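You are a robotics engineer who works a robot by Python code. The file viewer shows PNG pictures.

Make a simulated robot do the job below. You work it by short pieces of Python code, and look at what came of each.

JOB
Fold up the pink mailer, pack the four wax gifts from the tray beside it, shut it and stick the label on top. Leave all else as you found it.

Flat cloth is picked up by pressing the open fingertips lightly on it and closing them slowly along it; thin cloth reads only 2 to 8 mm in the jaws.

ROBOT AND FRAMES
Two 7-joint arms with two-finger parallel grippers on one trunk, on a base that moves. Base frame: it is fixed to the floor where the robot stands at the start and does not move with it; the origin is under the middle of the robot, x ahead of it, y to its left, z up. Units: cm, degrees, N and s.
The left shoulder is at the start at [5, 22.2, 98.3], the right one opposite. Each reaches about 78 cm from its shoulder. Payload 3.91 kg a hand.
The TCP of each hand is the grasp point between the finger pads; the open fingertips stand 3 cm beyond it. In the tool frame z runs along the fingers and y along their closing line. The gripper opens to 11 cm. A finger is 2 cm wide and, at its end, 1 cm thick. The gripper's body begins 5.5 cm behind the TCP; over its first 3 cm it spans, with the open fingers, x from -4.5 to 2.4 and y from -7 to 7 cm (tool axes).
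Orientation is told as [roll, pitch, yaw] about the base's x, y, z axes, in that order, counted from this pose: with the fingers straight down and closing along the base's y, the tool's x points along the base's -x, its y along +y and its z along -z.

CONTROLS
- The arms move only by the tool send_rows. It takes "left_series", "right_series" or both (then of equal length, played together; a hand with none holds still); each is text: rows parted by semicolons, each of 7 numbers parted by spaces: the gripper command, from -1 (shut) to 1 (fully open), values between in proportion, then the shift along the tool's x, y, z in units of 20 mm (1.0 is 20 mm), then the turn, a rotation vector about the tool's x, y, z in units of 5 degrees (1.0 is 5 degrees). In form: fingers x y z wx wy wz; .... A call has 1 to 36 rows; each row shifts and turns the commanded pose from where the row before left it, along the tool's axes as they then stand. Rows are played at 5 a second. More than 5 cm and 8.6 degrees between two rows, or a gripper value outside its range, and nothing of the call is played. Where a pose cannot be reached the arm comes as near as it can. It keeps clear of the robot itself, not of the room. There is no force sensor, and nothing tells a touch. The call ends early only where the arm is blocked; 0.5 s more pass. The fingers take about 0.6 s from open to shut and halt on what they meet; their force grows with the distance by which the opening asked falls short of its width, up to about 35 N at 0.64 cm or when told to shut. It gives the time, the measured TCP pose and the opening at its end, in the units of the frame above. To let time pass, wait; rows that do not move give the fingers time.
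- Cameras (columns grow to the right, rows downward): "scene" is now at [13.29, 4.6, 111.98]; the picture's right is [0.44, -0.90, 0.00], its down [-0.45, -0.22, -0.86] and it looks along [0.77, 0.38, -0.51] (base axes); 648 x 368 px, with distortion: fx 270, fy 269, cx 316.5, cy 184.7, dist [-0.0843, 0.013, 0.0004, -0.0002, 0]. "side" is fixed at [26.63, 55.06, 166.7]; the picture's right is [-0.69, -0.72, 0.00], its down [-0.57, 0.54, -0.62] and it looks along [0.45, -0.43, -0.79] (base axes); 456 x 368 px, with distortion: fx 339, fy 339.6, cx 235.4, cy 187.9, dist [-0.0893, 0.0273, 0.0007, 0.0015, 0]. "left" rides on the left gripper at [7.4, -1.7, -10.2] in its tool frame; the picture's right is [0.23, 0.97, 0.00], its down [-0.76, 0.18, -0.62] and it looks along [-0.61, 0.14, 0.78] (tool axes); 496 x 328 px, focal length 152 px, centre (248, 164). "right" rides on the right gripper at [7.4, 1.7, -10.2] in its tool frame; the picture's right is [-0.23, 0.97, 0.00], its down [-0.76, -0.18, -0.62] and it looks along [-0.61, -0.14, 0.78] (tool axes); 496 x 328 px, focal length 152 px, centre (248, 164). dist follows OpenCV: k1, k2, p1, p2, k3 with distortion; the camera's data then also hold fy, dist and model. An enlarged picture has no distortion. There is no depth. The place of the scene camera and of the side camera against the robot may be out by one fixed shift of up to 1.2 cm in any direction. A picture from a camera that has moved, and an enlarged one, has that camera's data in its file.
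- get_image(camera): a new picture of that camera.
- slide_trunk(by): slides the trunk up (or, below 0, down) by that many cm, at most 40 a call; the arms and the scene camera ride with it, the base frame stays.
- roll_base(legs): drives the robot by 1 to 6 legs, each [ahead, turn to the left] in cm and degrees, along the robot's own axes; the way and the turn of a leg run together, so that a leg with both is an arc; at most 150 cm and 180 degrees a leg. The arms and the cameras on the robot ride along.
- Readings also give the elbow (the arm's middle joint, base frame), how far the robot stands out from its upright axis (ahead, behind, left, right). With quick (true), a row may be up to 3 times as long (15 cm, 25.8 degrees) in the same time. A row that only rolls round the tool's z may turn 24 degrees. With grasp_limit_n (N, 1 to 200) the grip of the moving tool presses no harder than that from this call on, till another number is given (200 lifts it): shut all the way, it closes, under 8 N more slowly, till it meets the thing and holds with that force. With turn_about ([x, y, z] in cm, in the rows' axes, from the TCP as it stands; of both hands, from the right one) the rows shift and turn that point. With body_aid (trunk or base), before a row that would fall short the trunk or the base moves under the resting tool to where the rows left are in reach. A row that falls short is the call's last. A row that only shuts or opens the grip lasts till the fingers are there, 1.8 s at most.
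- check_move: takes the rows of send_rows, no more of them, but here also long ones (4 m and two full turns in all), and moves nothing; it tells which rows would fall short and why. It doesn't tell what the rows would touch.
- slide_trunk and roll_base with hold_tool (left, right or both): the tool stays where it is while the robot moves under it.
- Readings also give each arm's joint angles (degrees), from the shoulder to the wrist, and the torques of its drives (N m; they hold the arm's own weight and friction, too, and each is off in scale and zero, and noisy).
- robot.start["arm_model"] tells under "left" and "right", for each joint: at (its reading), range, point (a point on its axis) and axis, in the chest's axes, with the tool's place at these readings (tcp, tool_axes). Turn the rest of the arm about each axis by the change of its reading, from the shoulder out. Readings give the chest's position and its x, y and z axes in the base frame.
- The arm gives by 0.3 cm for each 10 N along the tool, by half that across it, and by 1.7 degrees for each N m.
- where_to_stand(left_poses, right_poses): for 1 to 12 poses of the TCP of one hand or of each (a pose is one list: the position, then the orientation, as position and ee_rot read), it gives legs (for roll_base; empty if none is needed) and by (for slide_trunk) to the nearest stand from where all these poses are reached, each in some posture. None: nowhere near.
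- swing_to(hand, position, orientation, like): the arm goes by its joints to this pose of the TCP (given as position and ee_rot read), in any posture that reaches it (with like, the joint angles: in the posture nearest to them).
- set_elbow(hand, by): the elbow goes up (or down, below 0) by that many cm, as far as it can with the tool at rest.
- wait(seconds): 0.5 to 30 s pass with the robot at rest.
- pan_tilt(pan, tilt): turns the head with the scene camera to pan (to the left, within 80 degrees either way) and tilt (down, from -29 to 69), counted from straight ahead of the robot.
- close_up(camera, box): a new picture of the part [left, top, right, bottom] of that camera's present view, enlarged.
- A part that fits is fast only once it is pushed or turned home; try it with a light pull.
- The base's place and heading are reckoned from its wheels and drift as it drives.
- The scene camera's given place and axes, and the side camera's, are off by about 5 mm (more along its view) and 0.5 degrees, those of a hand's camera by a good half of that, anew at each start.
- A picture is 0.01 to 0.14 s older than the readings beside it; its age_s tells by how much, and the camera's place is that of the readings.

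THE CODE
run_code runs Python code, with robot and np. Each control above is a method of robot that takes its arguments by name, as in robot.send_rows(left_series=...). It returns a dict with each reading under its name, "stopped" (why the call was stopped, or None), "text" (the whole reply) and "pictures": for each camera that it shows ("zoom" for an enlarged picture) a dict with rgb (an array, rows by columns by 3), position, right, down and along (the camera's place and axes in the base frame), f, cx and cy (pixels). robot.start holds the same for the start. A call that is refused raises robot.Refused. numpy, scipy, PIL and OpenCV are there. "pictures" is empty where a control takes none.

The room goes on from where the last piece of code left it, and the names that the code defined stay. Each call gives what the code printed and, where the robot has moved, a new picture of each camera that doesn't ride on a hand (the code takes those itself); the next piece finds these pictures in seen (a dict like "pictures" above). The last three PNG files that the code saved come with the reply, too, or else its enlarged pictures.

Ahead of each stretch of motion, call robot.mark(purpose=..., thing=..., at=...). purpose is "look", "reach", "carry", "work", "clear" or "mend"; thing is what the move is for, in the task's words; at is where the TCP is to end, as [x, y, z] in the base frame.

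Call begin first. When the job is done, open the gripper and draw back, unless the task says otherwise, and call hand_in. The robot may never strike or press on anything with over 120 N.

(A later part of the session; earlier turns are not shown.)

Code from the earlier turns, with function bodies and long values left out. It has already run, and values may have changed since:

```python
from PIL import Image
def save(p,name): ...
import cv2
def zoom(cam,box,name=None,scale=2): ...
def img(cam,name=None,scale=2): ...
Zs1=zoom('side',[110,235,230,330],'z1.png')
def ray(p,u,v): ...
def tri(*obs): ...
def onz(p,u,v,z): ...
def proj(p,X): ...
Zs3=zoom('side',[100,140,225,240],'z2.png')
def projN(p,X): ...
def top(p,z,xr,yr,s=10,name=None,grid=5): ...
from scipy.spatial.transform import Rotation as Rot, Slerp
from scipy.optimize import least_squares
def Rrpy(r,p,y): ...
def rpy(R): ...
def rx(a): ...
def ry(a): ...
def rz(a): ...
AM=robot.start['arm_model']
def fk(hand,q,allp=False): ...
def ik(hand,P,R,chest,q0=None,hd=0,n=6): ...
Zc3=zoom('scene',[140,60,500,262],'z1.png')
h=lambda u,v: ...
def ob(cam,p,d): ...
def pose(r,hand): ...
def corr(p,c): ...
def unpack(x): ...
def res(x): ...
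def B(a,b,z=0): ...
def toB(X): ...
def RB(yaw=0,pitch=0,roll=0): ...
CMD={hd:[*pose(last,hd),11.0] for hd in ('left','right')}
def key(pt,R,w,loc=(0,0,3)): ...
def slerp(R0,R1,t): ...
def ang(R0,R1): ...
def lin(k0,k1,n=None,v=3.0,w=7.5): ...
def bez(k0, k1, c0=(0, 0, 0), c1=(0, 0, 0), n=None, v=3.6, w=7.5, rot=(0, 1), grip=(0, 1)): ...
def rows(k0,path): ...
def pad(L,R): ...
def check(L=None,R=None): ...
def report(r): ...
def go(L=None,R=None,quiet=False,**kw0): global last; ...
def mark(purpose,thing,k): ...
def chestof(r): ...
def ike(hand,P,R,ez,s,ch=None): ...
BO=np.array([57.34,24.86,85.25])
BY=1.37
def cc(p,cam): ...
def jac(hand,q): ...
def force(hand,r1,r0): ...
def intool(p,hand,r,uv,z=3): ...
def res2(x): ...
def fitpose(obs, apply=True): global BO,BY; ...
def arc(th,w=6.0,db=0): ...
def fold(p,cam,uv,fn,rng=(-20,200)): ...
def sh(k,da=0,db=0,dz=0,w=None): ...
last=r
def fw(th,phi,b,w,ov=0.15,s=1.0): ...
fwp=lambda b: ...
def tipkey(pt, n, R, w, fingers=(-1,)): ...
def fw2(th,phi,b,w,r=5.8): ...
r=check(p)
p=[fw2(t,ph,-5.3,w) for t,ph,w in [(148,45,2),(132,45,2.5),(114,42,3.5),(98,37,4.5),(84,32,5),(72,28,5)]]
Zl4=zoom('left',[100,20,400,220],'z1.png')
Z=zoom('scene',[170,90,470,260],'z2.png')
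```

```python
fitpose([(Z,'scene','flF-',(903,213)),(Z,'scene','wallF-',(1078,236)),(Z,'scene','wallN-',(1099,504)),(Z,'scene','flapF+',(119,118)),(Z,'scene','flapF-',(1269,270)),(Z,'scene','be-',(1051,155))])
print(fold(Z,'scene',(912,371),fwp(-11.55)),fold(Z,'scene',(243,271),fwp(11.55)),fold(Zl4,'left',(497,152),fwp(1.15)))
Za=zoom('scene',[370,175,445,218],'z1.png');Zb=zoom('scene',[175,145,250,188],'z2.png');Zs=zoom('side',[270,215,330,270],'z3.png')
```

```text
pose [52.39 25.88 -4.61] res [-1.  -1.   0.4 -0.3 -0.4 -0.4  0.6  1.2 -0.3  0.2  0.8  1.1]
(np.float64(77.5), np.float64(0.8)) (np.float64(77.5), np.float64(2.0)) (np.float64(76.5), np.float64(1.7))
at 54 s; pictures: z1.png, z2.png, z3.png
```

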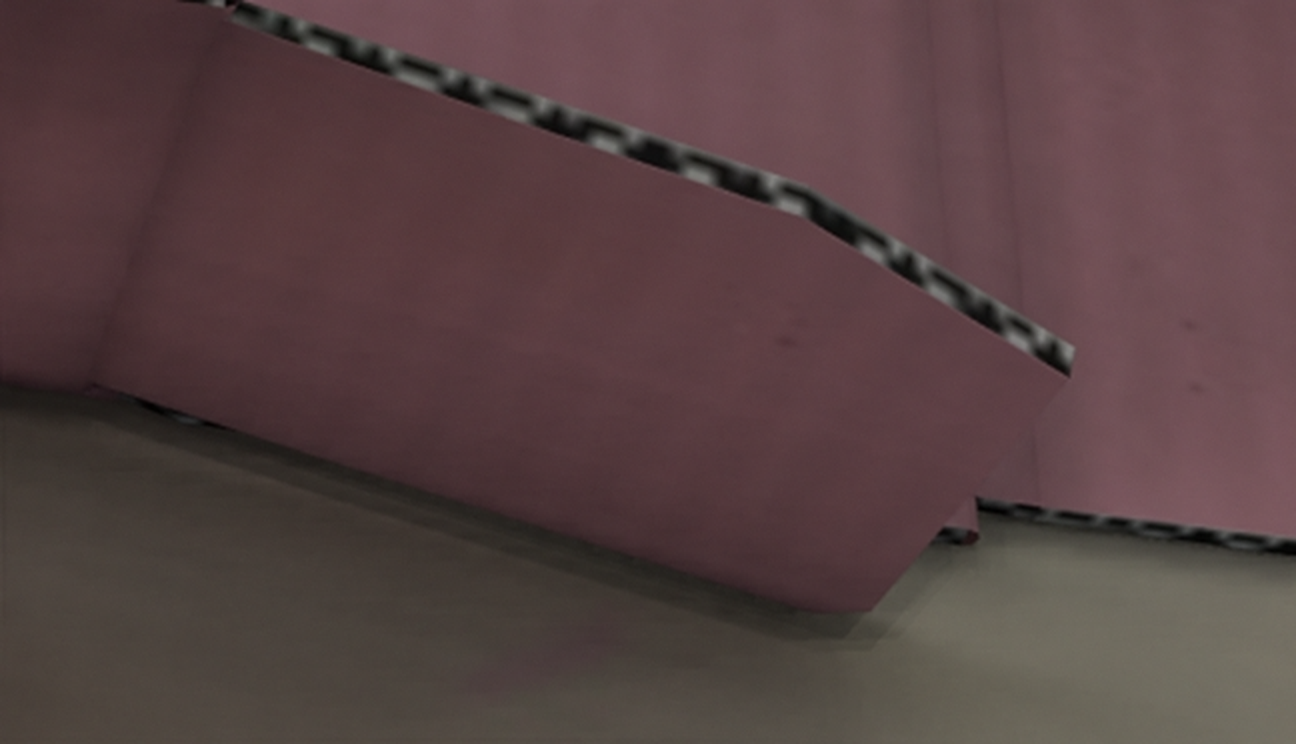

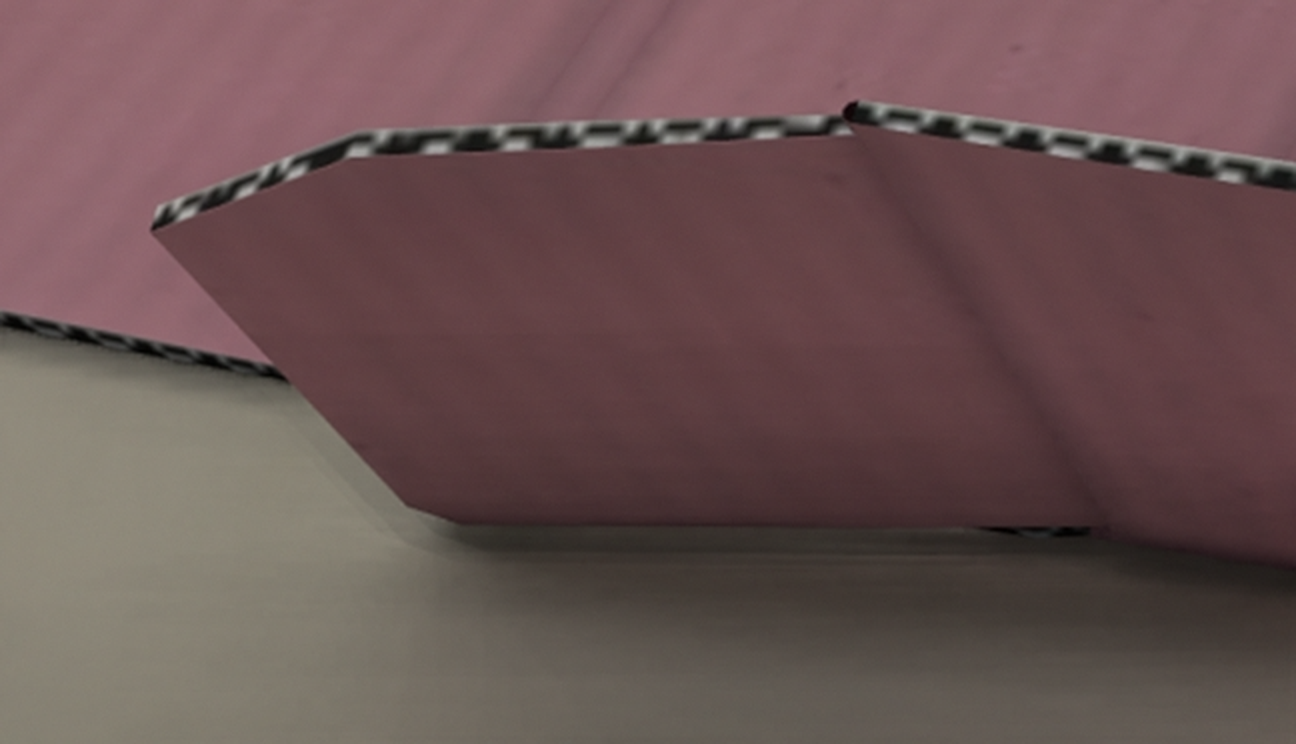

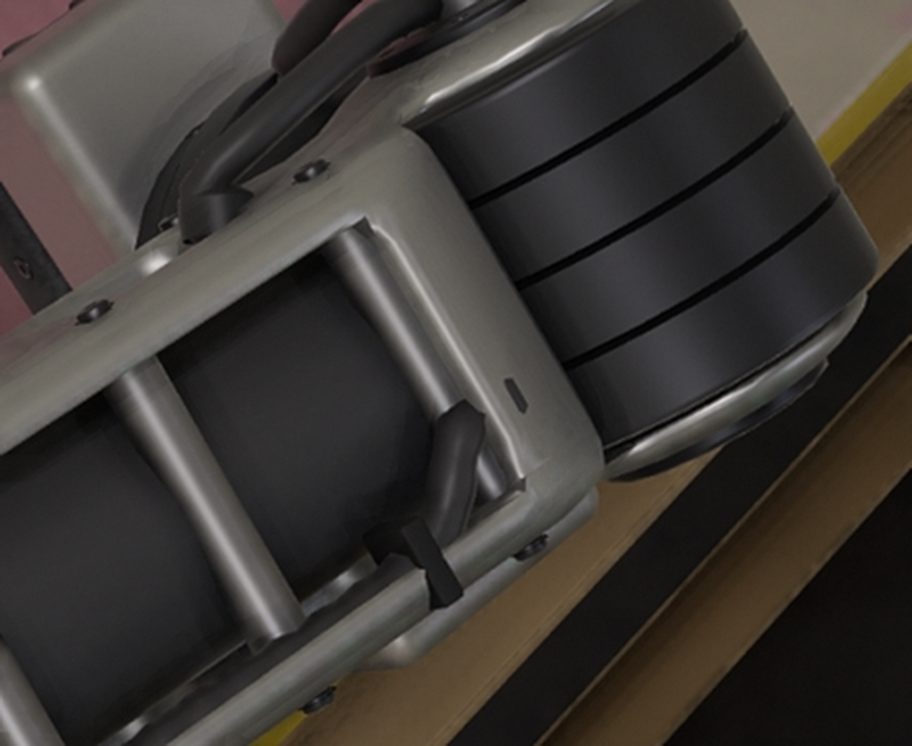

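```python
Zm=zoom('scene',[150,50,500,250]);Zsm=zoom('side',[110,140,240,260],'z1.png')
print([toB(onz(cc(Zsm,'side'),*h(u,v),85.25)) for u,v in [(0,0)]])
from matplotlib.path import Path as MPath
```

```text
[array([67.69,  8.91,  0.  ])]
Traceback (most recent call last):
  File "code44", line 4, in <module>
    from matplotlib.path import Path as MPath
ModuleNotFoundError: No module named 'matplotlib'
at 54 s; pictures: z1.png
```

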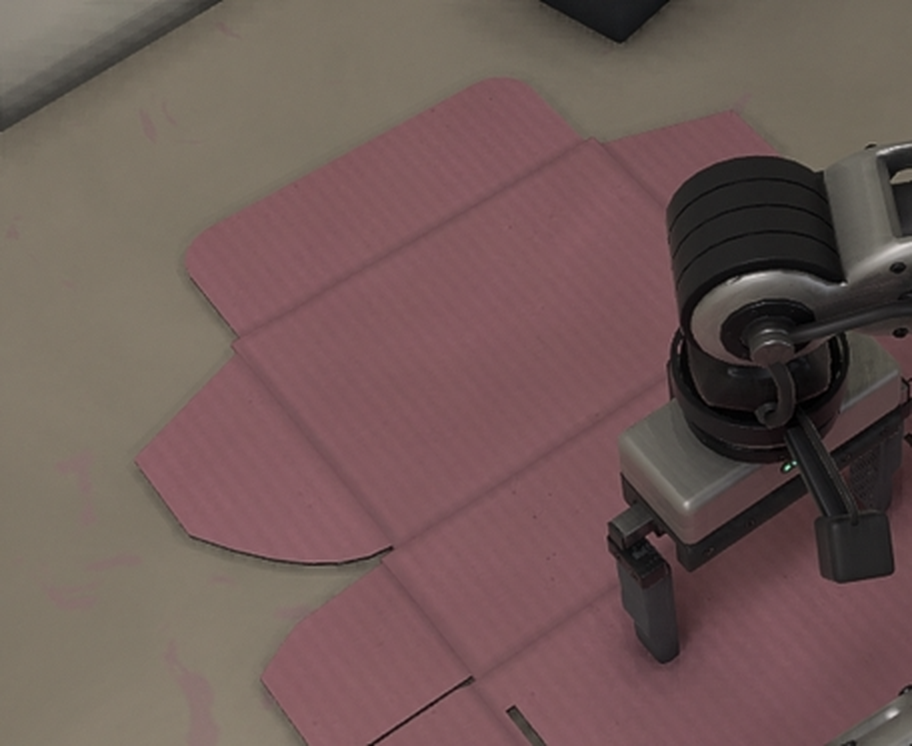

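```python
O0=np.array([57.38,24.82,85.28]);
def b0(p,cam,uv): return rz(-1.3)@(onz(cc(p,cam),*h(*uv),85.28)-O0)
print('wing',[b0(Zs3,'side',uv)[:2] for uv in [(385,608),(340,626),(290,634),(240,633),(190,626),(143,613),(70,537),(178,402)]])
print('tuck',[b0(Zs3,'side',uv)[:2] for uv in [(178,385),(110,316),(108,292),(130,268),(436,73),(470,68),(500,80),(558,131)]])
print('ear',[b0(Zs1,'side',uv)[:2] for uv in [(734,352),(580,495),(581,511),(689,626),(776,601)]])
print('side',[b0(Zs1,'side',uv)[:2] for uv in [(722,352),(545,517),(537,510),(515,522),(328,688),(297,655),(287,657),(238,598),(148,476),(137,476),(94,420),(71,380),(486,94),(496,88),(551,143),(541,149)]])
print('creases',[b0(Zs1,'side',uv)[:2] for uv in [(400,353),(388,370),(590,213)]],[b0(Zc3,'scene',uv)[:2] for uv in [(1018,440),(1029,440),(855,430),(866,620)]])
```

```text
wing [array([23.44, 10.81]), array([24.02, 12.54]), array([25.1 , 14.13]), array([26.51, 15.47]), array([28.16, 16.66]), array([29.97, 17.61]), array([35.1 , 17.67]), array([37.78, 10.79])]
tuck [array([38.54, 10.28]), array([43.78, 10.23]), array([44.99,  9.55]), array([45.48,  8.12]), array([45.59, -8.58]), array([44.73, -9.9 ]), array([ 43.11, -10.4 ]), array([ 38.66, -10.24])]
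ear [array([-0.14, 11.61]), array([-0.19, 18.42]), array([-0.61, 18.74]), array([-5.83, 18.7 ]), array([-7.21, 16.24])]
side [array([ 0.15, 11.9 ]), array([ 0.07, 19.69]), array([ 0.43, 19.72]), array([ 0.63, 20.47]), array([ 0.73, 27.84]), array([ 2.23, 27.93]), array([ 2.4 , 28.19]), array([ 4.99, 28.2 ]), array([10.33, 27.97]), array([10.59, 28.22]), array([13.19, 28.15]), array([14.91, 27.92]), array([13.47, 11.36]), array([13.4 , 10.96]), array([10.28, 10.96]), array([10.35, 11.37])]
creases [array([ 7.84, 19.58]), array([ 7.65, 20.23]), array([ 7.22, 11.74])] [array([  6.91, -19.71]), array([  6.97, -20.26]), array([  6.77, -11.56]), array([ -4.36, -11.41])]
at 54 s; pictures: none, as the robot has not moved
```

```python
D_=15.7;W_=11.75;HF=7.6;HB=7.75;LL=14.85;LT=7.2;WE=11.48;WW=10.68;HS=7.9;SP=.62;HI=7.62
ST=dict(front=77,back=0,lid=0,tuck=0,wing1=0,wing_1=0,fe1=-10,fe_1=-10,be1=0,be_1=0,root1=0,root_1=0,sa1=0,sa_1=0,sb1=0,sb_1=0)
def kk(n,s): return n+('1' if s>0 else '_1')
def panels(st,G=None):
    # each panel: origin, u (away from its crease), v (along it), n (inner side), outline in (u,v); box frame
    out={};ex,ey,ez=np.eye(3);z0=np.array([0,0,-.13])
    def hinge(u,n,t): t=np.radians(t);return u*np.cos(t)+n*np.sin(t),n*np.cos(t)-u*np.sin(t)
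    out['floor']=(z0,ex,ey,ez,[(0,-W_),(D_,-W_),(D_,W_),(0,W_)])
    uf,nf=hinge(-ex,ez,st['front']);out['front']=(z0,uf,ey,nf,[(0,-11.55),(HF,-11.55),(HF,-1.15),(HF-1,-.6),(HF-1,.6),(HF,1.15),(HF,11.55),(0,11.55)])
    ub,nb=hinge(ex,ez,st['back']);ob_=z0+D_*ex;out['back']=(ob_,ub,ey,nb,[(0,-11.55),(HB,-11.55),(HB,11.55),(0,11.55)])
    ul,nl=hinge(ub,nb,st['lid']);ol=ob_+HB*ub;out['lid']=(ol,ul,ey,nl,[(0,-10.8),(LL,-10.8),(LL,10.8),(0,10.8)])
    ut,nt=hinge(ul,nl,st['tuck']);out['tuck']=(ol+LL*ul,ut,ey,nt,[(0,-10.3),(5.2,-10.3),(6.6,-9.7),(LT,-8.3),(LT,8.3),(6.6,9.7),(5.2,10.3),(0,10.3)])
    ear=[(0,.17),(6.9,.19),(7.25,.6),(7.22,5.85),(4.75,7.22),(0,7.42)]
    for s in (1,-1):
        u,n=hinge(s*ey,nf,st[kk('fe',s)]);out[kk('fe',s)]=(z0+s*WE*ey,u,uf,n,ear)
        u,n=hinge(s*ey,nb,st[kk('be',s)]);out[kk('be',s)]=(ob_+s*WE*ey,u,ub,n,ear)
        u,n=hinge(s*ey,nl,st[kk('wing',s)]);out[kk('wing',s)]=(ol+s*WW*ey,u,ul,n,[(0,0),(1.85,.57),(3.45,1.65),(4.8,3.05),(6,4.7),(6.95,6.5),(6.98,11.65),(0,14.35)])
        u,n=hinge(s*ey,ez,st[kk('root',s)]);o_=z0+s*W_*ey;out[kk('root',s)]=(o_,u,ex,n,[(0,.07),(HS,.07),(HS,15.62),(0,15.62)])
        o_=o_+HS*u;u,n=hinge(u,n,st[kk('sa',s)]);out[kk('sa',s)]=(o_,u,ex,n,[(0,.45),(SP,.6),(SP,15.1),(0,15.25)])
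        o_=o_+SP*u;u,n=hinge(u,n,st[kk('sb',s)]);out[kk('sb',s)]=(o_,u,ex,n,[(0,.65),(HI,.74),(HI,2.3),(HI+.3,2.4),(HI+.3,5),(HI,5.2),(HI,10.4),(HI+.3,10.6),(HI+.3,13.2),(HI,13.4),(HI,14.9),(0,15.05)])
    if G is not None:
        Rg,tg=G;out={k:(Rg@o_+tg,Rg@u,Rg@v,Rg@n,pl) for k,(o_,u,v,n,pl) in out.items()}
    return out
def ppt(P,name,a,b,c=0): o_,u,v,n,_=P[name];return o_+a*u+b*v+c*n
def overlay(p,cam,st,name,G=None,scale=2,only=None):
    im=np.array(Image.fromarray(p['rgb']).resize((p['rgb'].shape[1]*scale,p['rgb'].shape[0]*scale),Image.LANCZOS));im=np.clip(im*1.3,0,255).astype('uint8');q=cc(p,cam)
    for k,(o_,u,v,n,pl) in panels(st,G).items():
        if only and not any(k.startswith(x) for x in only): continue
        X=np.array([B(*(o_+a*u+b*v)) for a,b in pl]);
        if ((X-q['position'])@q['along']).min()<1: continue
        U,V=projN(q,X);cv2.polylines(im,[np.round(np.c_[U,V]*scale*8).astype('int32')],True,(0,255,0),1,cv2.LINE_AA,3)
    Image.fromarray(im).save(name)
def boxpts(x,y,z,d=.7):
    g=[np.linspace(a,b,max(2,int(np.ceil((b-a)/d))+1)) for a,b in (x,y,z)];P=np.stack(np.meshgrid(*g,indexing='ij'),-1).reshape(-1,3)
    m=np.zeros(len(P),bool)
    for i,(a,b) in enumerate((x,y,z)): m|=(P[:,i]==a)|(P[:,i]==b)
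    return P[m]
def handparts(hand,w):
    s=-1 if hand=='left' else 1;t=np.radians(np.arange(0,360,15))
    d={}
    for nm,g in (('f+',1),('f-',-1)):
        d[nm]=np.r_[boxpts((-1,1),(w/2,w/2+1),(.3,3),.5),boxpts((-1,1),(w/2,w/2+1.6),(-5.5,.3),.6)]*[1,g,1]
    yy=max(6.3,w/2+1.7)
    d['body']=np.r_[boxpts((-2.4,2.4),(-yy,yy),(-7,-5.5)),boxpts((-2.4,2.4),(-6.5,6.5),(-10.8,-7)),boxpts((-4.5,-2.4),(-2.2,2.2),(-13,-7.5))]
    d['wrist']=np.array([[4.6*np.cos(a),4.6*np.sin(a),z] for a in t for z in np.arange(-24,-10.9,1)])
    d['cam']=np.r_[boxpts((6.2,10.4),(s*1.9-2,s*1.9+2),(-13.5,-9.2)),boxpts((4,9),(s*1.2-1,s*1.2+1),(-16.5,-12))]
    return d
def pdist(X,pan):
    o_,u,v,n,pl=pan;d=X-o_;q=np.c_[d@u,d@v];hgt=np.abs(d@n)-.13;pl=np.array(pl);A=pl;Bq=np.roll(pl,-1,0);E=Bq-A
    t=np.clip(((q[:,None]-A)*E).sum(-1)/(E*E).sum(-1),0,1);e=np.linalg.norm(q[:,None]-A-t[...,None]*E,axis=-1).min(1)
    c=((A[:,1]>q[:,None,1])!=(Bq[:,1]>q[:,None,1]))&(q[:,None,0]<E[:,0]*(q[:,None,1]-A[:,1])/(E[:,1]+1e-12)+A[:,0]);ins=c.sum(1)%2==1
    return np.where(ins,hgt,np.hypot(e,np.maximum(hgt,0)))
def clear(hand,k,st,G=None,lim=1.0,skip=()):
    res_=[];P=panels(st,G)
    for nm,pts in handparts(hand,k[2]).items():
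        Xw=pts@k[1].T+k[0];X=(Xw-BO)@rz(BY)
        for pn,pan in P.items():
            if (nm,pn) in skip or pn in skip: continue
            d=pdist(X,pan).min()
            if d<lim: res_.append('%s/%s %.1f'%(nm,pn,d))
        m=Xw[:,0]>45.3-.033*(Xw[:,1]-25)
        if m.any() and Xw[m,2].min()-85<lim: res_.append('%s/table %.1f'%(nm,Xw[m,2].min()-85))
    return res_
from scipy.spatial import cKDTree
def handgap(kl,kr):
    A=np.concatenate(list(handparts('left',kl[2]).values()))@kl[1].T+kl[0];C_=np.concatenate(list(handparts('right',kr[2]).values()))@kr[1].T+kr[0]
    return round(float(cKDTree(A).query(C_)[0].min()),1)
overlay(Zm,'scene',ST,'z2.png');overlay(Zsm,'side',ST,'z1.png')
print(clear('left',CMD['left'],ST),clear('right',CMD['right'],ST),handgap(CMD['left'],CMD['right']))
```

```text
['f-/front 0.8'] ['f+/floor -0.1', 'f+/table -0.8', 'f-/floor -0.1', 'f-/table -0.8'] 1.8
at 54 s; pictures: z2.png, z1.png
```

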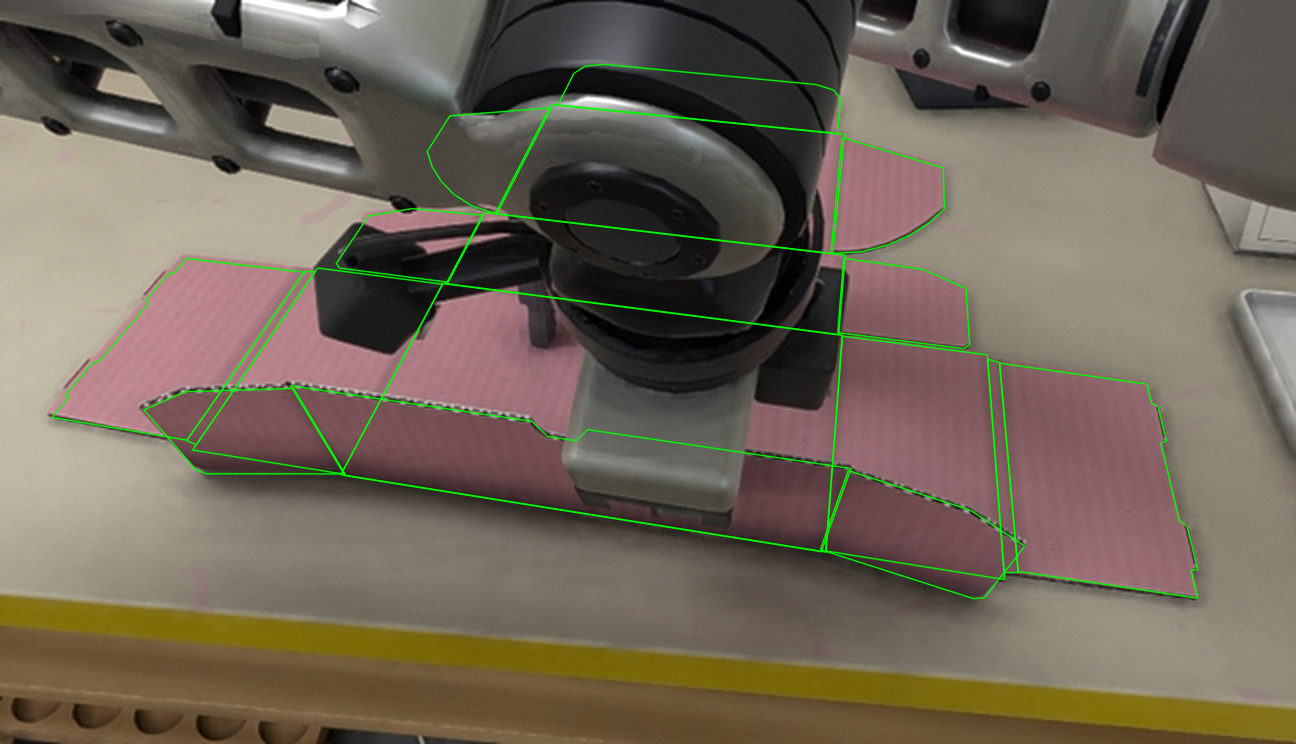

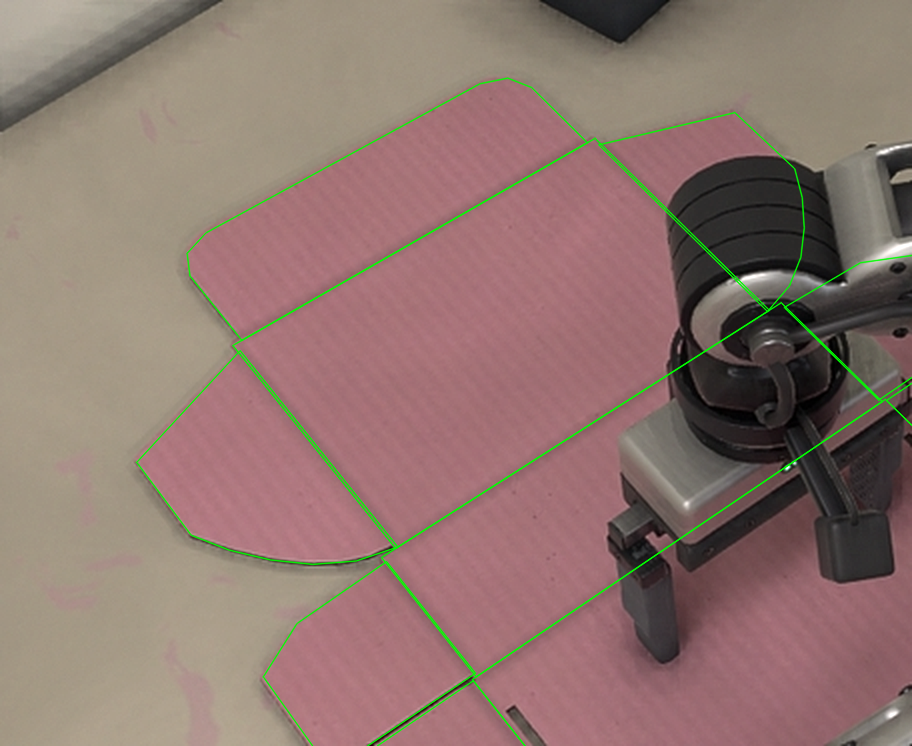

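```python
BO_now,BY_now=BO.copy(),BY
def wingkey(th,be,om,eta,w,cam=1,s=8.0,d=3.2,side=-1):
    st=dict(ST,back=th,lid=be);st[kk('wing',side)]=om;P=panels(st);o_,e,u,m,_=P[kk('wing',side)]
    z=-e*np.cos(np.radians(eta))+u*np.sin(np.radians(eta));x=cam*(u*np.cos(np.radians(eta))+e*np.sin(np.radians(eta)));y=np.cross(z,x)
    R=rz(BY)@np.stack([x,y,z],1);return key(B(*(o_+d*e+s*u)),R,w),st
def track(hand,path,q0,ez=2,ch=None):
    chest,hd=chestof(last)
    if ch is not None: chest=ch
    m=AM[hand];lo,hi=np.array(m['range']).T;q=np.array(q0,float);out=[]
    for k in path:
        Pc=rz(-hd)@(k[0]-chest);Rc=rz(-hd)@k[1];qp=q.copy()
        def f(q):
            p,r,pts=fk(hand,q,True);return np.r_[p-Pc,Rot.from_matrix(r@Rc.T).as_rotvec()*30,(pts[3][2]-ez)*.01,(q-qp)*.004]
        o_=least_squares(f,np.clip(q,lo+1.5,hi-1.5),bounds=(lo+1,hi-1),max_nfev=40);q=o_.x;out.append((round(float(np.linalg.norm(o_.fun[:6])),1),q.round().astype(int)))
    return out
BO=np.array([48.5,26,85.25]);BY=1.5
seq=[(10,4,40,28),(25,9,36,22),(45,14,32,15),(62,16,30,9),(80,19,28,5),(38,2,28,5),(60,8,22,5),(85,17,12,5),(110,23,0,5),(125,24,-6,5),(138,25,-10,5),(75,3,0,5)]
for cam in (1,-1):
    ks=[wingkey(*x,1.0,cam) for x in seq]
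    path=lin(CMD['right'],ks[0][0],n=6)[:-1]+[k for k,_ in ks]
    T=track('right',path,last['right_joint angles'])
    print('cam',cam,T[:5])
    for x,(k,st),t in zip(seq,ks,T[5:]): print(x,k[0],t,clear('right',k,st,skip=[('f+','wing_1'),('f-','wing_1')]))
BO,BY=BO_now.copy(),BY_now
```

```text
cam 1 [(0.0, array([  92,    0, -101,   59,  -98,   81, -138])), (0.0, array([  96,    6, -108,   72, -111,   72, -152])), (0.0, array([  98,   14, -114,   83, -127,   59, -166])), (0.0, array([ 106,   17, -130,   87, -143,   36, -171])), (2.8, array([ 111,   17, -142,   81, -163,   12, -171]))]
(10, 4, 40, 28) [77.71 11.6  91.71] (14.2, array([ 111,    8, -146,   61, -163,  -13, -171])) []
(25, 9, 36, 22) [75.36 11.18 95.16] (20.2, array([ 126,    7, -146,   86, -163,   14, -171])) []
(45, 14, 32, 15) [71.04 10.73 98.46] (25.5, array([ 141,   -6, -146,  115, -163,   52, -171])) []
(62, 16, 30, 9) [66.8  10.46 99.97] (26.6, array([ 151,  -22, -146,  131, -163,   76, -171])) []
(80, 19, 28, 5) [61.88 10.2  99.94] (27.1, array([ 155,  -22, -146,  143, -163,   91, -171])) []
(38, 2, 28, 5) [74.78 10.54 97.09] (22.7, array([  97,   -2, -146,    3, -163,  -68, -171])) []
(60, 8, 22, 5) [69.25 10.12 99.88] (35.7, array([ 104,   -6, -146,    3, -163,  -64, -171])) []
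(85, 17, 12, 5) [ 62.44   9.63 100.14] (52.8, array([ 113,  -12, -146,    3, -163,  -62, -171])) []
(110, 23, 0, 5) [56.71  9.34 98.06] (68.4, array([ 126,  -22, -146,    3, -163,  -71, -171])) []
(125, 24, -6, 5) [53.89  9.3  96.01] (76.0, array([ 134,  -22, -146,    3, -163,  -83, -171])) []
(138, 25, -10, 5) [51.79  9.31 93.6 ] (82.4, array([ 140,  -22, -146,    3, -163,  -92, -171])) []
(75, 3, 0, 5) [ 68.25   9.64 100.18] (44.3, array([ 108,   -5, -142,    3, -163,  -73, -171])) []
cam -1 [(0.0, array([  89,    7,  -94,   60,  -90,   75, -120])), (0.0, array([  88,   16,  -93,   67,  -91,   65, -121])), (0.0, array([  87,   22,  -93,   71,  -91,   53, -124])), (0.0, array([  85,   28,  -93,   72,  -88,   42, -130])), (0.0, array([  82,   31,  -90,   70,  -81,   31, -142]))]
(10, 4, 40, 28) [77.71 11.6  91.71] (0.0, array([  74,   32,  -81,   65,  -68,   26, -163])) []
(25, 9, 36, 22) [75.36 11.18 95.16] (1.0, array([  54,   33,  -48,   78,  -90,   32, -171])) []
(45, 14, 32, 15) [71.04 10.73 98.46] (4.3, array([  65,   47,  -72,   96,  -90,    5, -171])) []
(62, 16, 30, 9) [66.8  10.46 99.97] (0.0, array([  89,   51, -108,   95, -127,  -26, -137])) []
(80, 19, 28, 5) [61.88 10.2  99.94] (0.0, array([  83,   57, -105,  102, -128,  -32, -161])) []
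(38, 2, 28, 5) [74.78 10.54 97.09] (0.0, array([ 106,   26, -141,   61, -139,  -46,  -67])) []
(60, 8, 22, 5) [69.25 10.12 99.88] (0.0, array([ 101,   42, -125,   80, -139,  -40, -106])) []
(85, 17, 12, 5) [ 62.44   9.63 100.14] (0.0, array([  93,   50, -117,   87, -144,  -53, -141])) []
(110, 23, 0, 5) [56.71  9.34 98.06] (0.0, array([  92,   52, -117,   89, -158,  -62, -165])) []
(125, 24, -6, 5) [53.89  9.3  96.01] (3.9, array([ 100,   51, -124,   92, -163,  -62, -171])) []
(138, 25, -10, 5) [51.79  9.31 93.6 ] (10.8, array([ 112,   48, -133,   96, -163,  -57, -171])) []
(75, 3, 0, 5) [ 68.25   9.64 100.18] (0.0, array([  96,   31, -130,   55, -140,  -77, -107])) []
at 54 s; pictures: none, as the robot has not moved
```

```python
def track_free(hand,path,q0,ez=-4):
    chest,hd=chestof(last)
    m=AM[hand];lo,hi=np.array(m['range']).T;lo=lo.copy();hi=hi.copy();lo[[4,6]]=-720;hi[[4,6]]=720;q=np.array(q0,float);out=[]
    for k in path:
        Pc=rz(-hd)@(k[0]-chest);Rc=rz(-hd)@k[1];qp=q.copy()
        def f(q):
            p,r,pts=fk(hand,q,True);return np.r_[p-Pc,Rot.from_matrix(r@Rc.T).as_rotvec()*30,(pts[3][2]-ez)*.1,(q-qp)*.001]
        o_=least_squares(f,np.clip(q,lo+1.5,hi-1.5),bounds=(lo+1,hi-1),max_nfev=60);q=o_.x;out.append((round(float(np.linalg.norm(o_.fun[:6])),1),q.round().astype(int)))
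    return out
BO=np.array([48.5,26,85.25]);BY=1.5
ks=[wingkey(*x,1.0,1) for x in seq]
for ez in (-10,0):
    T=track_free('right',[k for k,_ in ks],[75,30,-80,65,110,-26,-160],ez)
    print(ez)
    for x,t in zip(seq,T): print(x,t)
for x in seq:
    k,st=wingkey(*x,1.0,-1);print(x,clear('right',k,st,lim=2,skip=[('f+','wing_1'),('f-','wing_1')]))
BO,BY=BO_now.copy(),BY_now
```

```text
-10
(10, 4, 40, 28) (0.0, array([  66,   30,  -64,   65,   97,  -34, -159]))
(25, 9, 36, 22) (0.0, array([  64,   37,  -66,   75,  114,  -23, -184]))
(45, 14, 32, 15) (0.0, array([  61,   45,  -66,   86,  149,  -18, -234]))
(62, 16, 30, 9) (0.0, array([  58,   50,  -66,   95,  168,  -19, -267]))
(80, 19, 28, 5) (0.0, array([  54,   56,  -68,  102,  193,  -23, -311]))
(38, 2, 28, 5) (0.0, array([  65,   31,  -53,   61,  120,  -53, -199]))
(60, 8, 22, 5) (0.0, array([  61,   44,  -61,   80,  147,  -38, -238]))
(85, 17, 12, 5) (0.0, array([  58,   50,  -66,   87,  173,  -47, -292]))
(110, 23, 0, 5) (0.0, array([  57,   52,  -67,   89,  167,  -60, -320]))
(125, 24, -6, 5) (0.0, array([  55,   55,  -66,   93,  160,  -62, -332]))
(138, 25, -10, 5) (0.0, array([  53,   57,  -66,   98,  154,  -59, -343]))
(75, 3, 0, 5) (0.0, array([  65,   33,  -61,   55,  160,  -72, -260]))
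0
(10, 4, 40, 28) (0.0, array([  91,   31, -113,   65,  165,  -16, -195]))
(25, 9, 36, 22) (0.0, array([  92,   38, -112,   75,  209,  -15, -252]))
(45, 14, 32, 15) (0.0, array([  92,   45, -113,   86,  234,  -23, -298]))
(62, 16, 30, 9) (0.0, array([  92,   51, -113,   95,  237,  -28, -319]))
(80, 19, 28, 5) (0.0, array([  93,   55, -118,  102,  242,  -38, -346]))
(38, 2, 28, 5) (0.0, array([  92,   34, -108,   61,  179,  -41, -226]))
(60, 8, 22, 5) (0.0, array([  92,   46, -109,   80,  203,  -36, -275]))
(85, 17, 12, 5) (0.0, array([  92,   50, -116,   87,  215,  -52, -320]))
(110, 23, 0, 5) (0.0, array([  93,   51, -118,   89,  202,  -62, -345]))
(125, 24, -6, 5) (0.0, array([  93,   54, -118,   93,  193,  -60, -357]))
(138, 25, -10, 5) (0.0, array([  93,   56, -120,   98,  187,  -55, -370]))
(75, 3, 0, 5) (0.0, array([  92,   33, -122,   55,  213,  -75, -284]))
(10, 4, 40, 28) []
(25, 9, 36, 22) []
(45, 14, 32, 15) []
(62, 16, 30, 9) []
(80, 19, 28, 5) ['cam/sb_1 1.8']
(38, 2, 28, 5) []
(60, 8, 22, 5) []
(85, 17, 12, 5) []
(110, 23, 0, 5) ['cam/sb_1 1.8', 'cam/table 2.0']
(125, 24, -6, 5) []
(138, 25, -10, 5) []
(75, 3, 0, 5) []
at 54 s; pictures: none, as the robot has not moved
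```

```python
def frontpinch(th,b,w,r=3.8):
    t=np.radians(th);return key(B(-r*np.cos(t),b,-.13+r*np.sin(t)),RB(-90,-(90-th)),w)
BO=np.array([48.5,26,85.25]);BY=1.5
kW,stW=wingkey(10,4,40,28,4.5,1)
kW0=[kW[0]-kW[1]@[0,0,7.5]+[0,0,2.5],kW[1],4.5]
BO,BY=BO_now.copy(),BY_now
def turnpath(k0,k1,c0,c1,spin,n,**kw):
    # like bez, but the turn about the tool's z is given (degrees, with its sense); the rest goes the short way
    kk1=[k1[0],k1[1]@rz(-spin),k1[2]];p=bez(k0,kk1,c0,c1,n=n,**kw);r0_,r1_=kw.get('rot',(0,1))
    return [[a,R@rz(spin*np.clip(((i+1)/n-r0_)/(r1_-r0_),0,1)),w] for i,(a,R,w) in enumerate(p)]
def twist(R0,R1):
    q=Rot.from_matrix(R0.T@R1).as_quat();return np.degrees(2*np.arctan2(q[2],q[3]))
tw=twist(CMD['right'][1],kW0[1]);print(tw,kW0[0])
tw=tw%360
kup=[CMD['right'][0]+[1.5,-2,9],CMD['right'][1],8]
pR=bez(CMD['right'],kup,c0=(0,0,3),n=4)+turnpath(kup,kW0,(3,-6,6),(0,-2,6),tw,n=25)
kP=frontpinch(77,-5.3,3.0)
pL=[CMD['left']]*3+bez(CMD['left'],kP,c1=(-0.5,0,2),n=5)+[[kP[0],kP[1],0]]*4
for i,(a,b) in enumerate(zip(*pad(pL,pR))):
    c=clear('right',b,ST,lim=1.5)+clear('left',a,ST,lim=.3)
    print(i,handgap(a,b),c) if i<14 or c else None
r=check(pL,pR)
```

```text
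180.44907680719982 [73.39  6.41 97.49]
0 1.2 ['f+/floor 0.9', 'f+/table 1.1', 'f-/floor 0.9', 'f-/table 1.1']
1 0.8 []
2 1.7 []
3 2.7 []
4 2.6 []
5 2.7 []
6 3.1 []
7 3.9 []
8 4.8 ['f+/front -0.1', 'f-/front -0.1']
9 5.9 ['f+/front -0.1', 'f-/front -0.1']
10 6.2 ['f+/front -0.1', 'f-/front -0.1']
11 6.3 ['f+/front -0.1', 'f-/front -0.1']
12 6.6 ['f+/front -0.1', 'f-/front -0.1']
13 7.1 ['f+/front -0.1', 'f-/front -0.1']
14 7.6 ['f+/front -0.1', 'f-/front -0.1']
15 8.3 ['f+/front -0.1', 'f-/front -0.1']
16 9.1 ['f+/front -0.1', 'f-/front -0.1']
17 10.1 ['f+/front -0.1', 'f-/front -0.1']
18 11.1 ['f+/front -0.1', 'f-/front -0.1']
19 12.1 ['f+/front -0.1', 'f-/front -0.1']
20 12.9 ['f+/front -0.1', 'f-/front -0.1']
21 13.4 ['f+/front -0.1', 'f-/front -0.1']
22 14.0 ['f+/front -0.1', 'f-/front -0.1']
23 14.6 ['f+/front -0.1', 'f-/front -0.1']
24 15.1 ['f+/front -0.1', 'f-/front -0.1']
25 15.4 ['f+/front -0.1', 'f-/front -0.1']
26 15.7 ['f+/front -0.1', 'f-/front -0.1']
27 16.0 ['f+/front -0.1', 'f-/front -0.1']
28 16.3 ['f+/front -0.1', 'f-/front -0.1']
check: every row is in reach
at 54 s; pictures: scene, side
```

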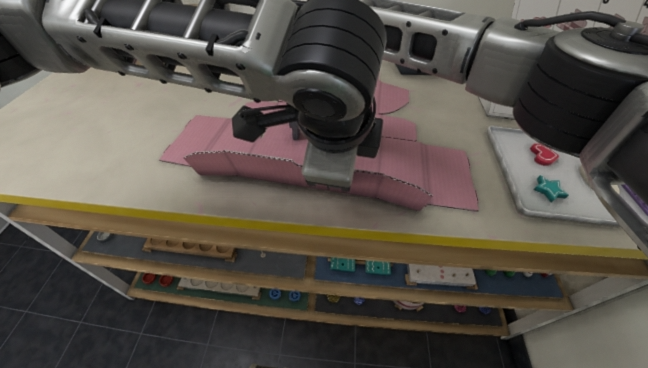

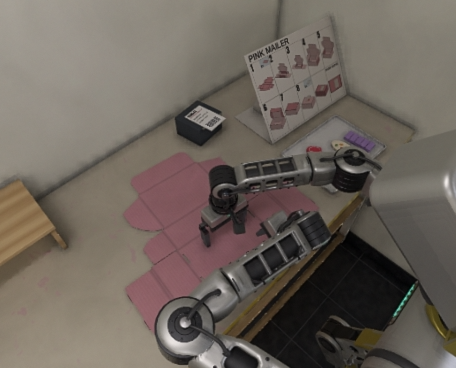

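```python
kup=[CMD['right'][0]+[2.5,-2,9],CMD['right'][1],8]
pR=bez(CMD['right'],kup,c0=(0.8,0,3),n=4)+turnpath(kup,kW0,(3,-6,6),(0,-2,6),tw,n=25)
def relB(k): return [toB(k[0]),rz(-BY)@k[1],k[2]]
def inpose(kr,bo,by,rho=0,piv=(0,18.6,-.26),w=None,dz=0):
    piv=np.array(piv);Rg=rx(-rho);return [bo+rz(by)@(piv+Rg@(kr[0]-piv))+[0,0,dz],rz(by)@Rg@kr[1],kr[2] if w is None else w]
kPr=relB([kP[0],kP[1],0]);BO2=np.array([48.5,26,85.25]);BY2=1.5
mv=[inpose(kPr,BO+(BO2-BO)*e,BY+(BY2-BY)*e,9.5*min(1,1.3*e+.05)) for e in [3*t*t-2*t**3 for t in np.arange(1,11)/10]]
pL=[CMD['left']]*3+bez(CMD['left'],kP,c1=(-0.5,0,2),n=5)+[[kP[0],kP[1],0]]*6+mv
r=check(pL,pR);print(min(handgap(a,b) for a,b in zip(*pad(pL,pR))))
if 'fall short' not in r['text']:
    mark('reach','pink mailer (pinch the front wall, tip it so the other hand gets under the lid wing)',kW0)
    go(pL,pR,grasp_limit_n=25)
    BO,BY=BO2.copy(),BY2
    G=(rx(-9.5),np.array([0,18.6,-.26])-rx(-9.5)@[0,18.6,-.26])
    Z=zoom('scene',[230,50,500,250]);overlay(Z,'scene',ST,'z2.png',G);Zs=zoom('side',[110,140,340,340]);overlay(Zs,'side',ST,'z1.png',G);Zr=img('right');overlay(Zr,'right',ST,'z3.png',G)
```

```text
check: every row is in reach
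1.3
left tcp [47.03 21.98 95.55] tipB [-4.32 -4.73  7.42] err [-0.03 -0.13 -0.05] rot [-0.1   0.1  -0.02] open 0.27 q [ 96  26 -87 120  83 -84   6]
right tcp [73.32  6.42 97.5 ] tipB [ 23.97 -15.51  10.93] err [-0.07  0.    0.01] rot [-0.1   0.07 -0.02] open 4.48 q [ 73  47 -72  84 -79  33  30]
t 60.9 stopped None chest [10.67, 19.45, 109.84]
at 61 s; pictures: scene, side, z2.png, z1.png, z3.png
```

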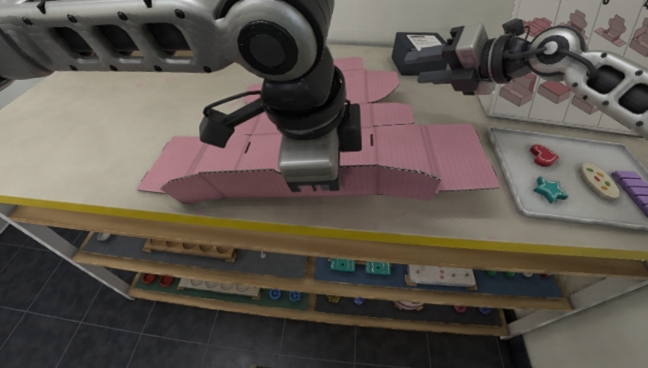

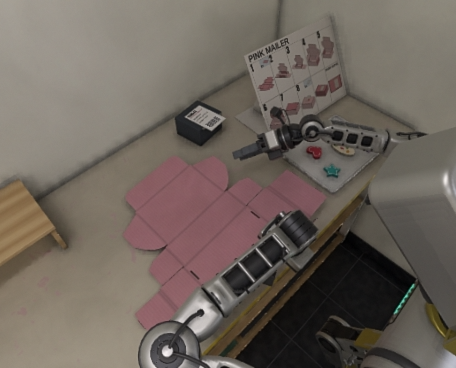

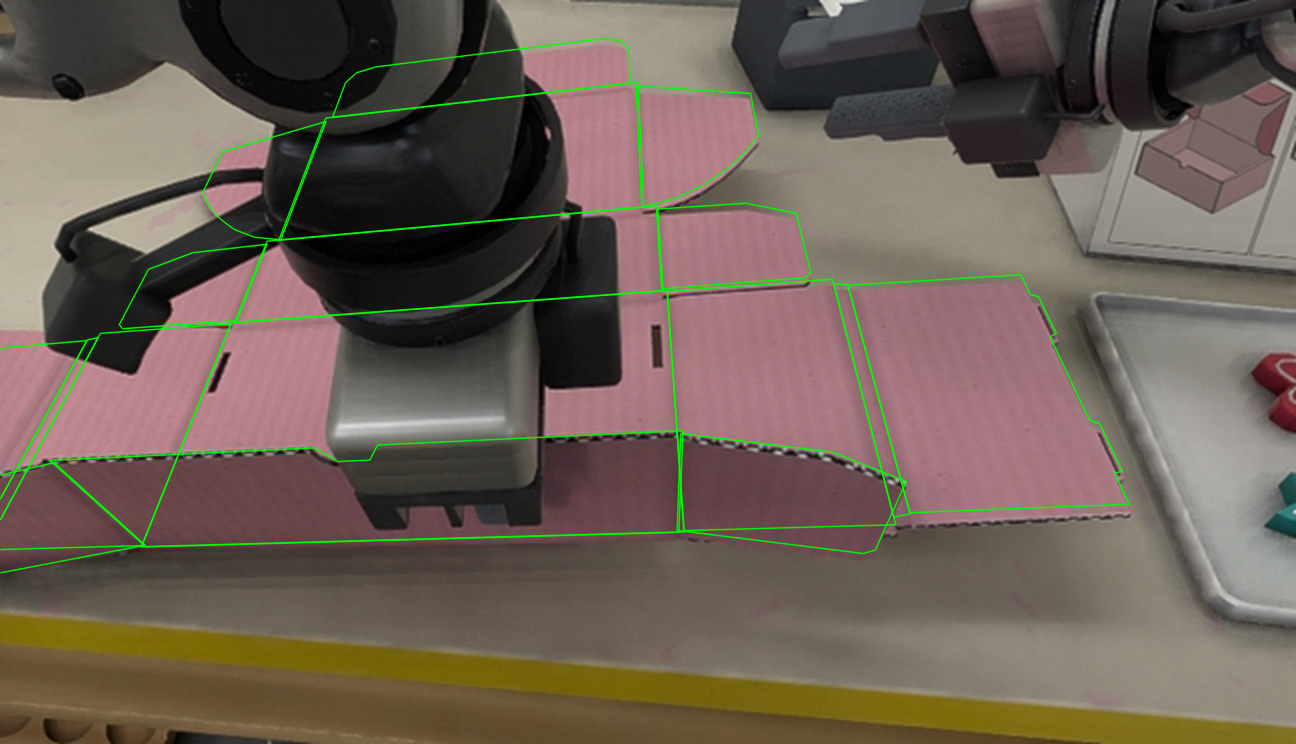

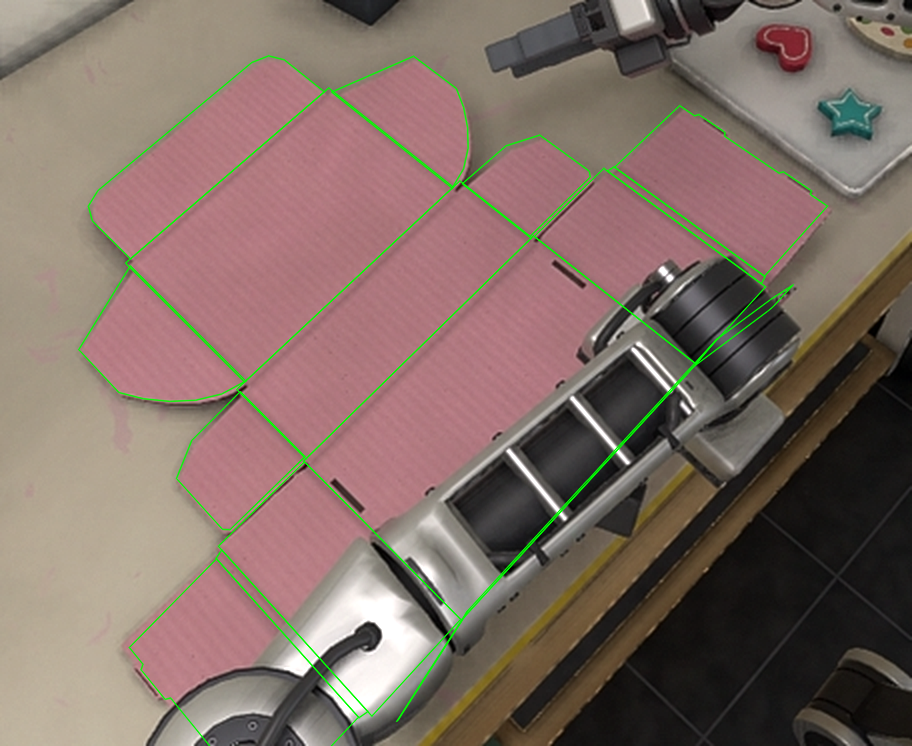

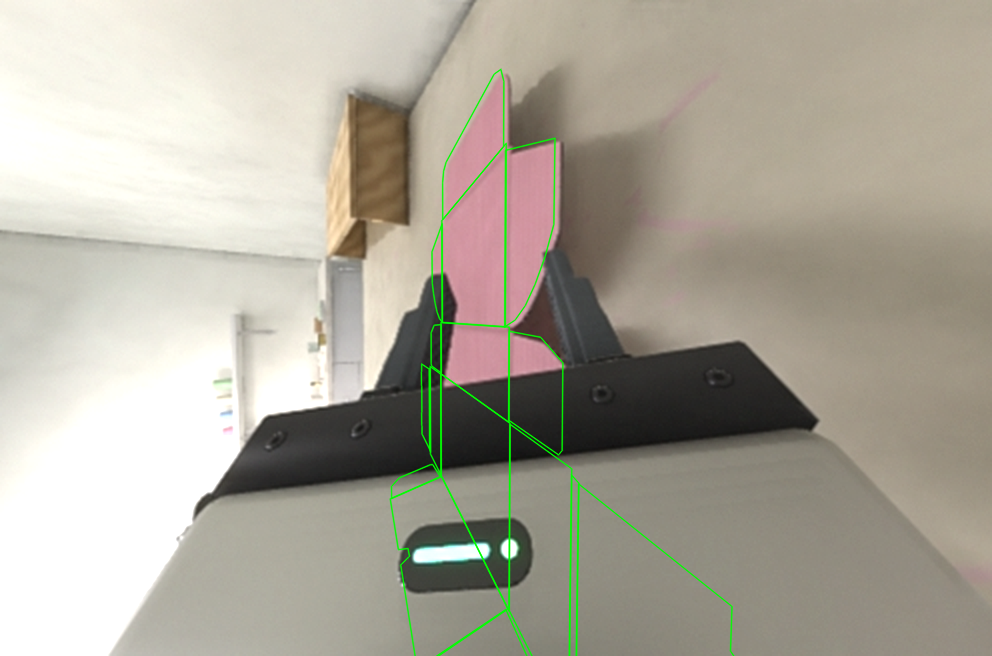

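```python
BO=BO+[-0.4,0,0]
Gl=(G[0],G[1]+[0,0,-.25])
kW,stW=wingkey(9,3.5,38,28,4.5,1)
kA=[kW[0]+rz(BY)@[-1.2,-4.6,0.5],kW[1],4.5]
pR=bez(CMD['right'],kA,c0=(0,-1,-2),c1=(-0.5,-1.5,1.0),n=5)+lin(kA,kW,n=4)
for k in pR: print(toB(k[0]+k[1]@[0,2.25,3]),toB(k[0]+k[1]@[0,-2.25,3]),clear('right',k,ST,Gl,lim=1.2))
r=check(None,pR)
```

```text
[ 27.1  -20.03   8.28] [ 26.28 -17.17  11.65] []
[ 27.71 -20.32   6.88] [ 26.9  -17.48  10.27] []
[ 28.62 -20.3    5.42] [ 27.83 -17.48   8.84] []
[ 29.48 -19.86   4.2 ] [ 28.7  -17.06   7.64] []
[ 29.92 -19.19   3.51] [ 29.15 -16.42   6.97] ['f-/wing_1 0.9']
[ 30.22 -18.04   3.38] [ 29.45 -15.27   6.84] ['f-/wing_1 1.0']
[ 30.52 -16.89   3.26] [ 29.75 -14.12   6.72] ['f-/wing_1 1.1']
[ 30.82 -15.74   3.13] [ 30.05 -12.97   6.59] ['f+/wing_1 1.0', 'f-/wing_1 1.1']
[ 31.12 -14.59   3.01] [ 30.35 -11.82   6.47] ['f+/wing_1 0.6', 'f-/wing_1 1.2']
check: every row is in reach
at 61 s; pictures: scene, side
```

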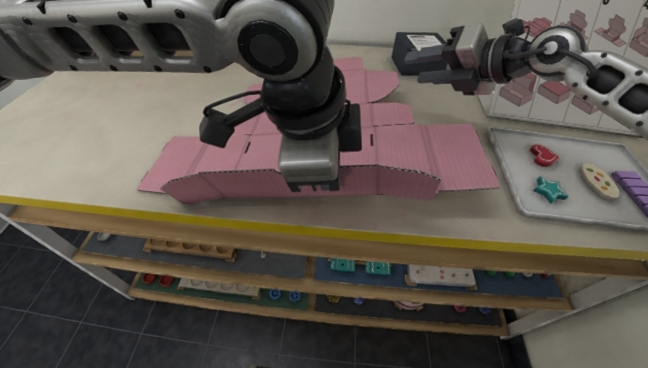

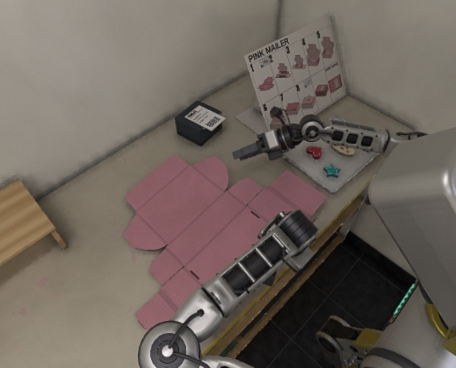

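```python
kWc=[kW[0],kW[1],0]
dn=[inpose(kPr,BO2,BY2,r_) for r_ in (8,5.5,2.8,0.8,0)]
pRR=pR+[kW]*2+[[kW[0],kW[1],w] for w in (3,1.5,0,0,0,0,0)]
pLL=[CMD['left']]*len(pR)+dn
mark('reach','pink mailer lid wing (handle for the back wall)',kW)
go(None,pR,quiet=True,grasp_limit_n=14)
go(dn,None,quiet=True)
go(None,[kWc])
Z=zoom('scene',[150,50,500,250]);overlay(Z,'scene',stW,'z2.png');Zs=zoom('side',[110,140,340,340]);overlay(Zs,'side',stW,'z1.png');Zr=img('right');overlay(Zr,'right',stW,'z3.png')
```

```text
left tcp [47.16 20.58 92.01] tipB [-0.39 -5.4   3.84] err [ 0.05 -0.08  0.26] rot [-0.19 -0.31  0.3 ] open 0.27 q [ 95  17 -93 114  80 -88   8]
right tcp [77.52 11.6  91.12] tipB [ 30.78 -13.1    4.58] err [ 0.02  0.12 -0.15] rot [ 0.34  0.45 -0.9 ] open 0.24 q [ 68  32 -71  66 -75  30  20]
t 67.0 stopped None chest [10.66, 19.46, 109.84]
at 67 s; pictures: scene, side, z2.png, z1.png, z3.png
```

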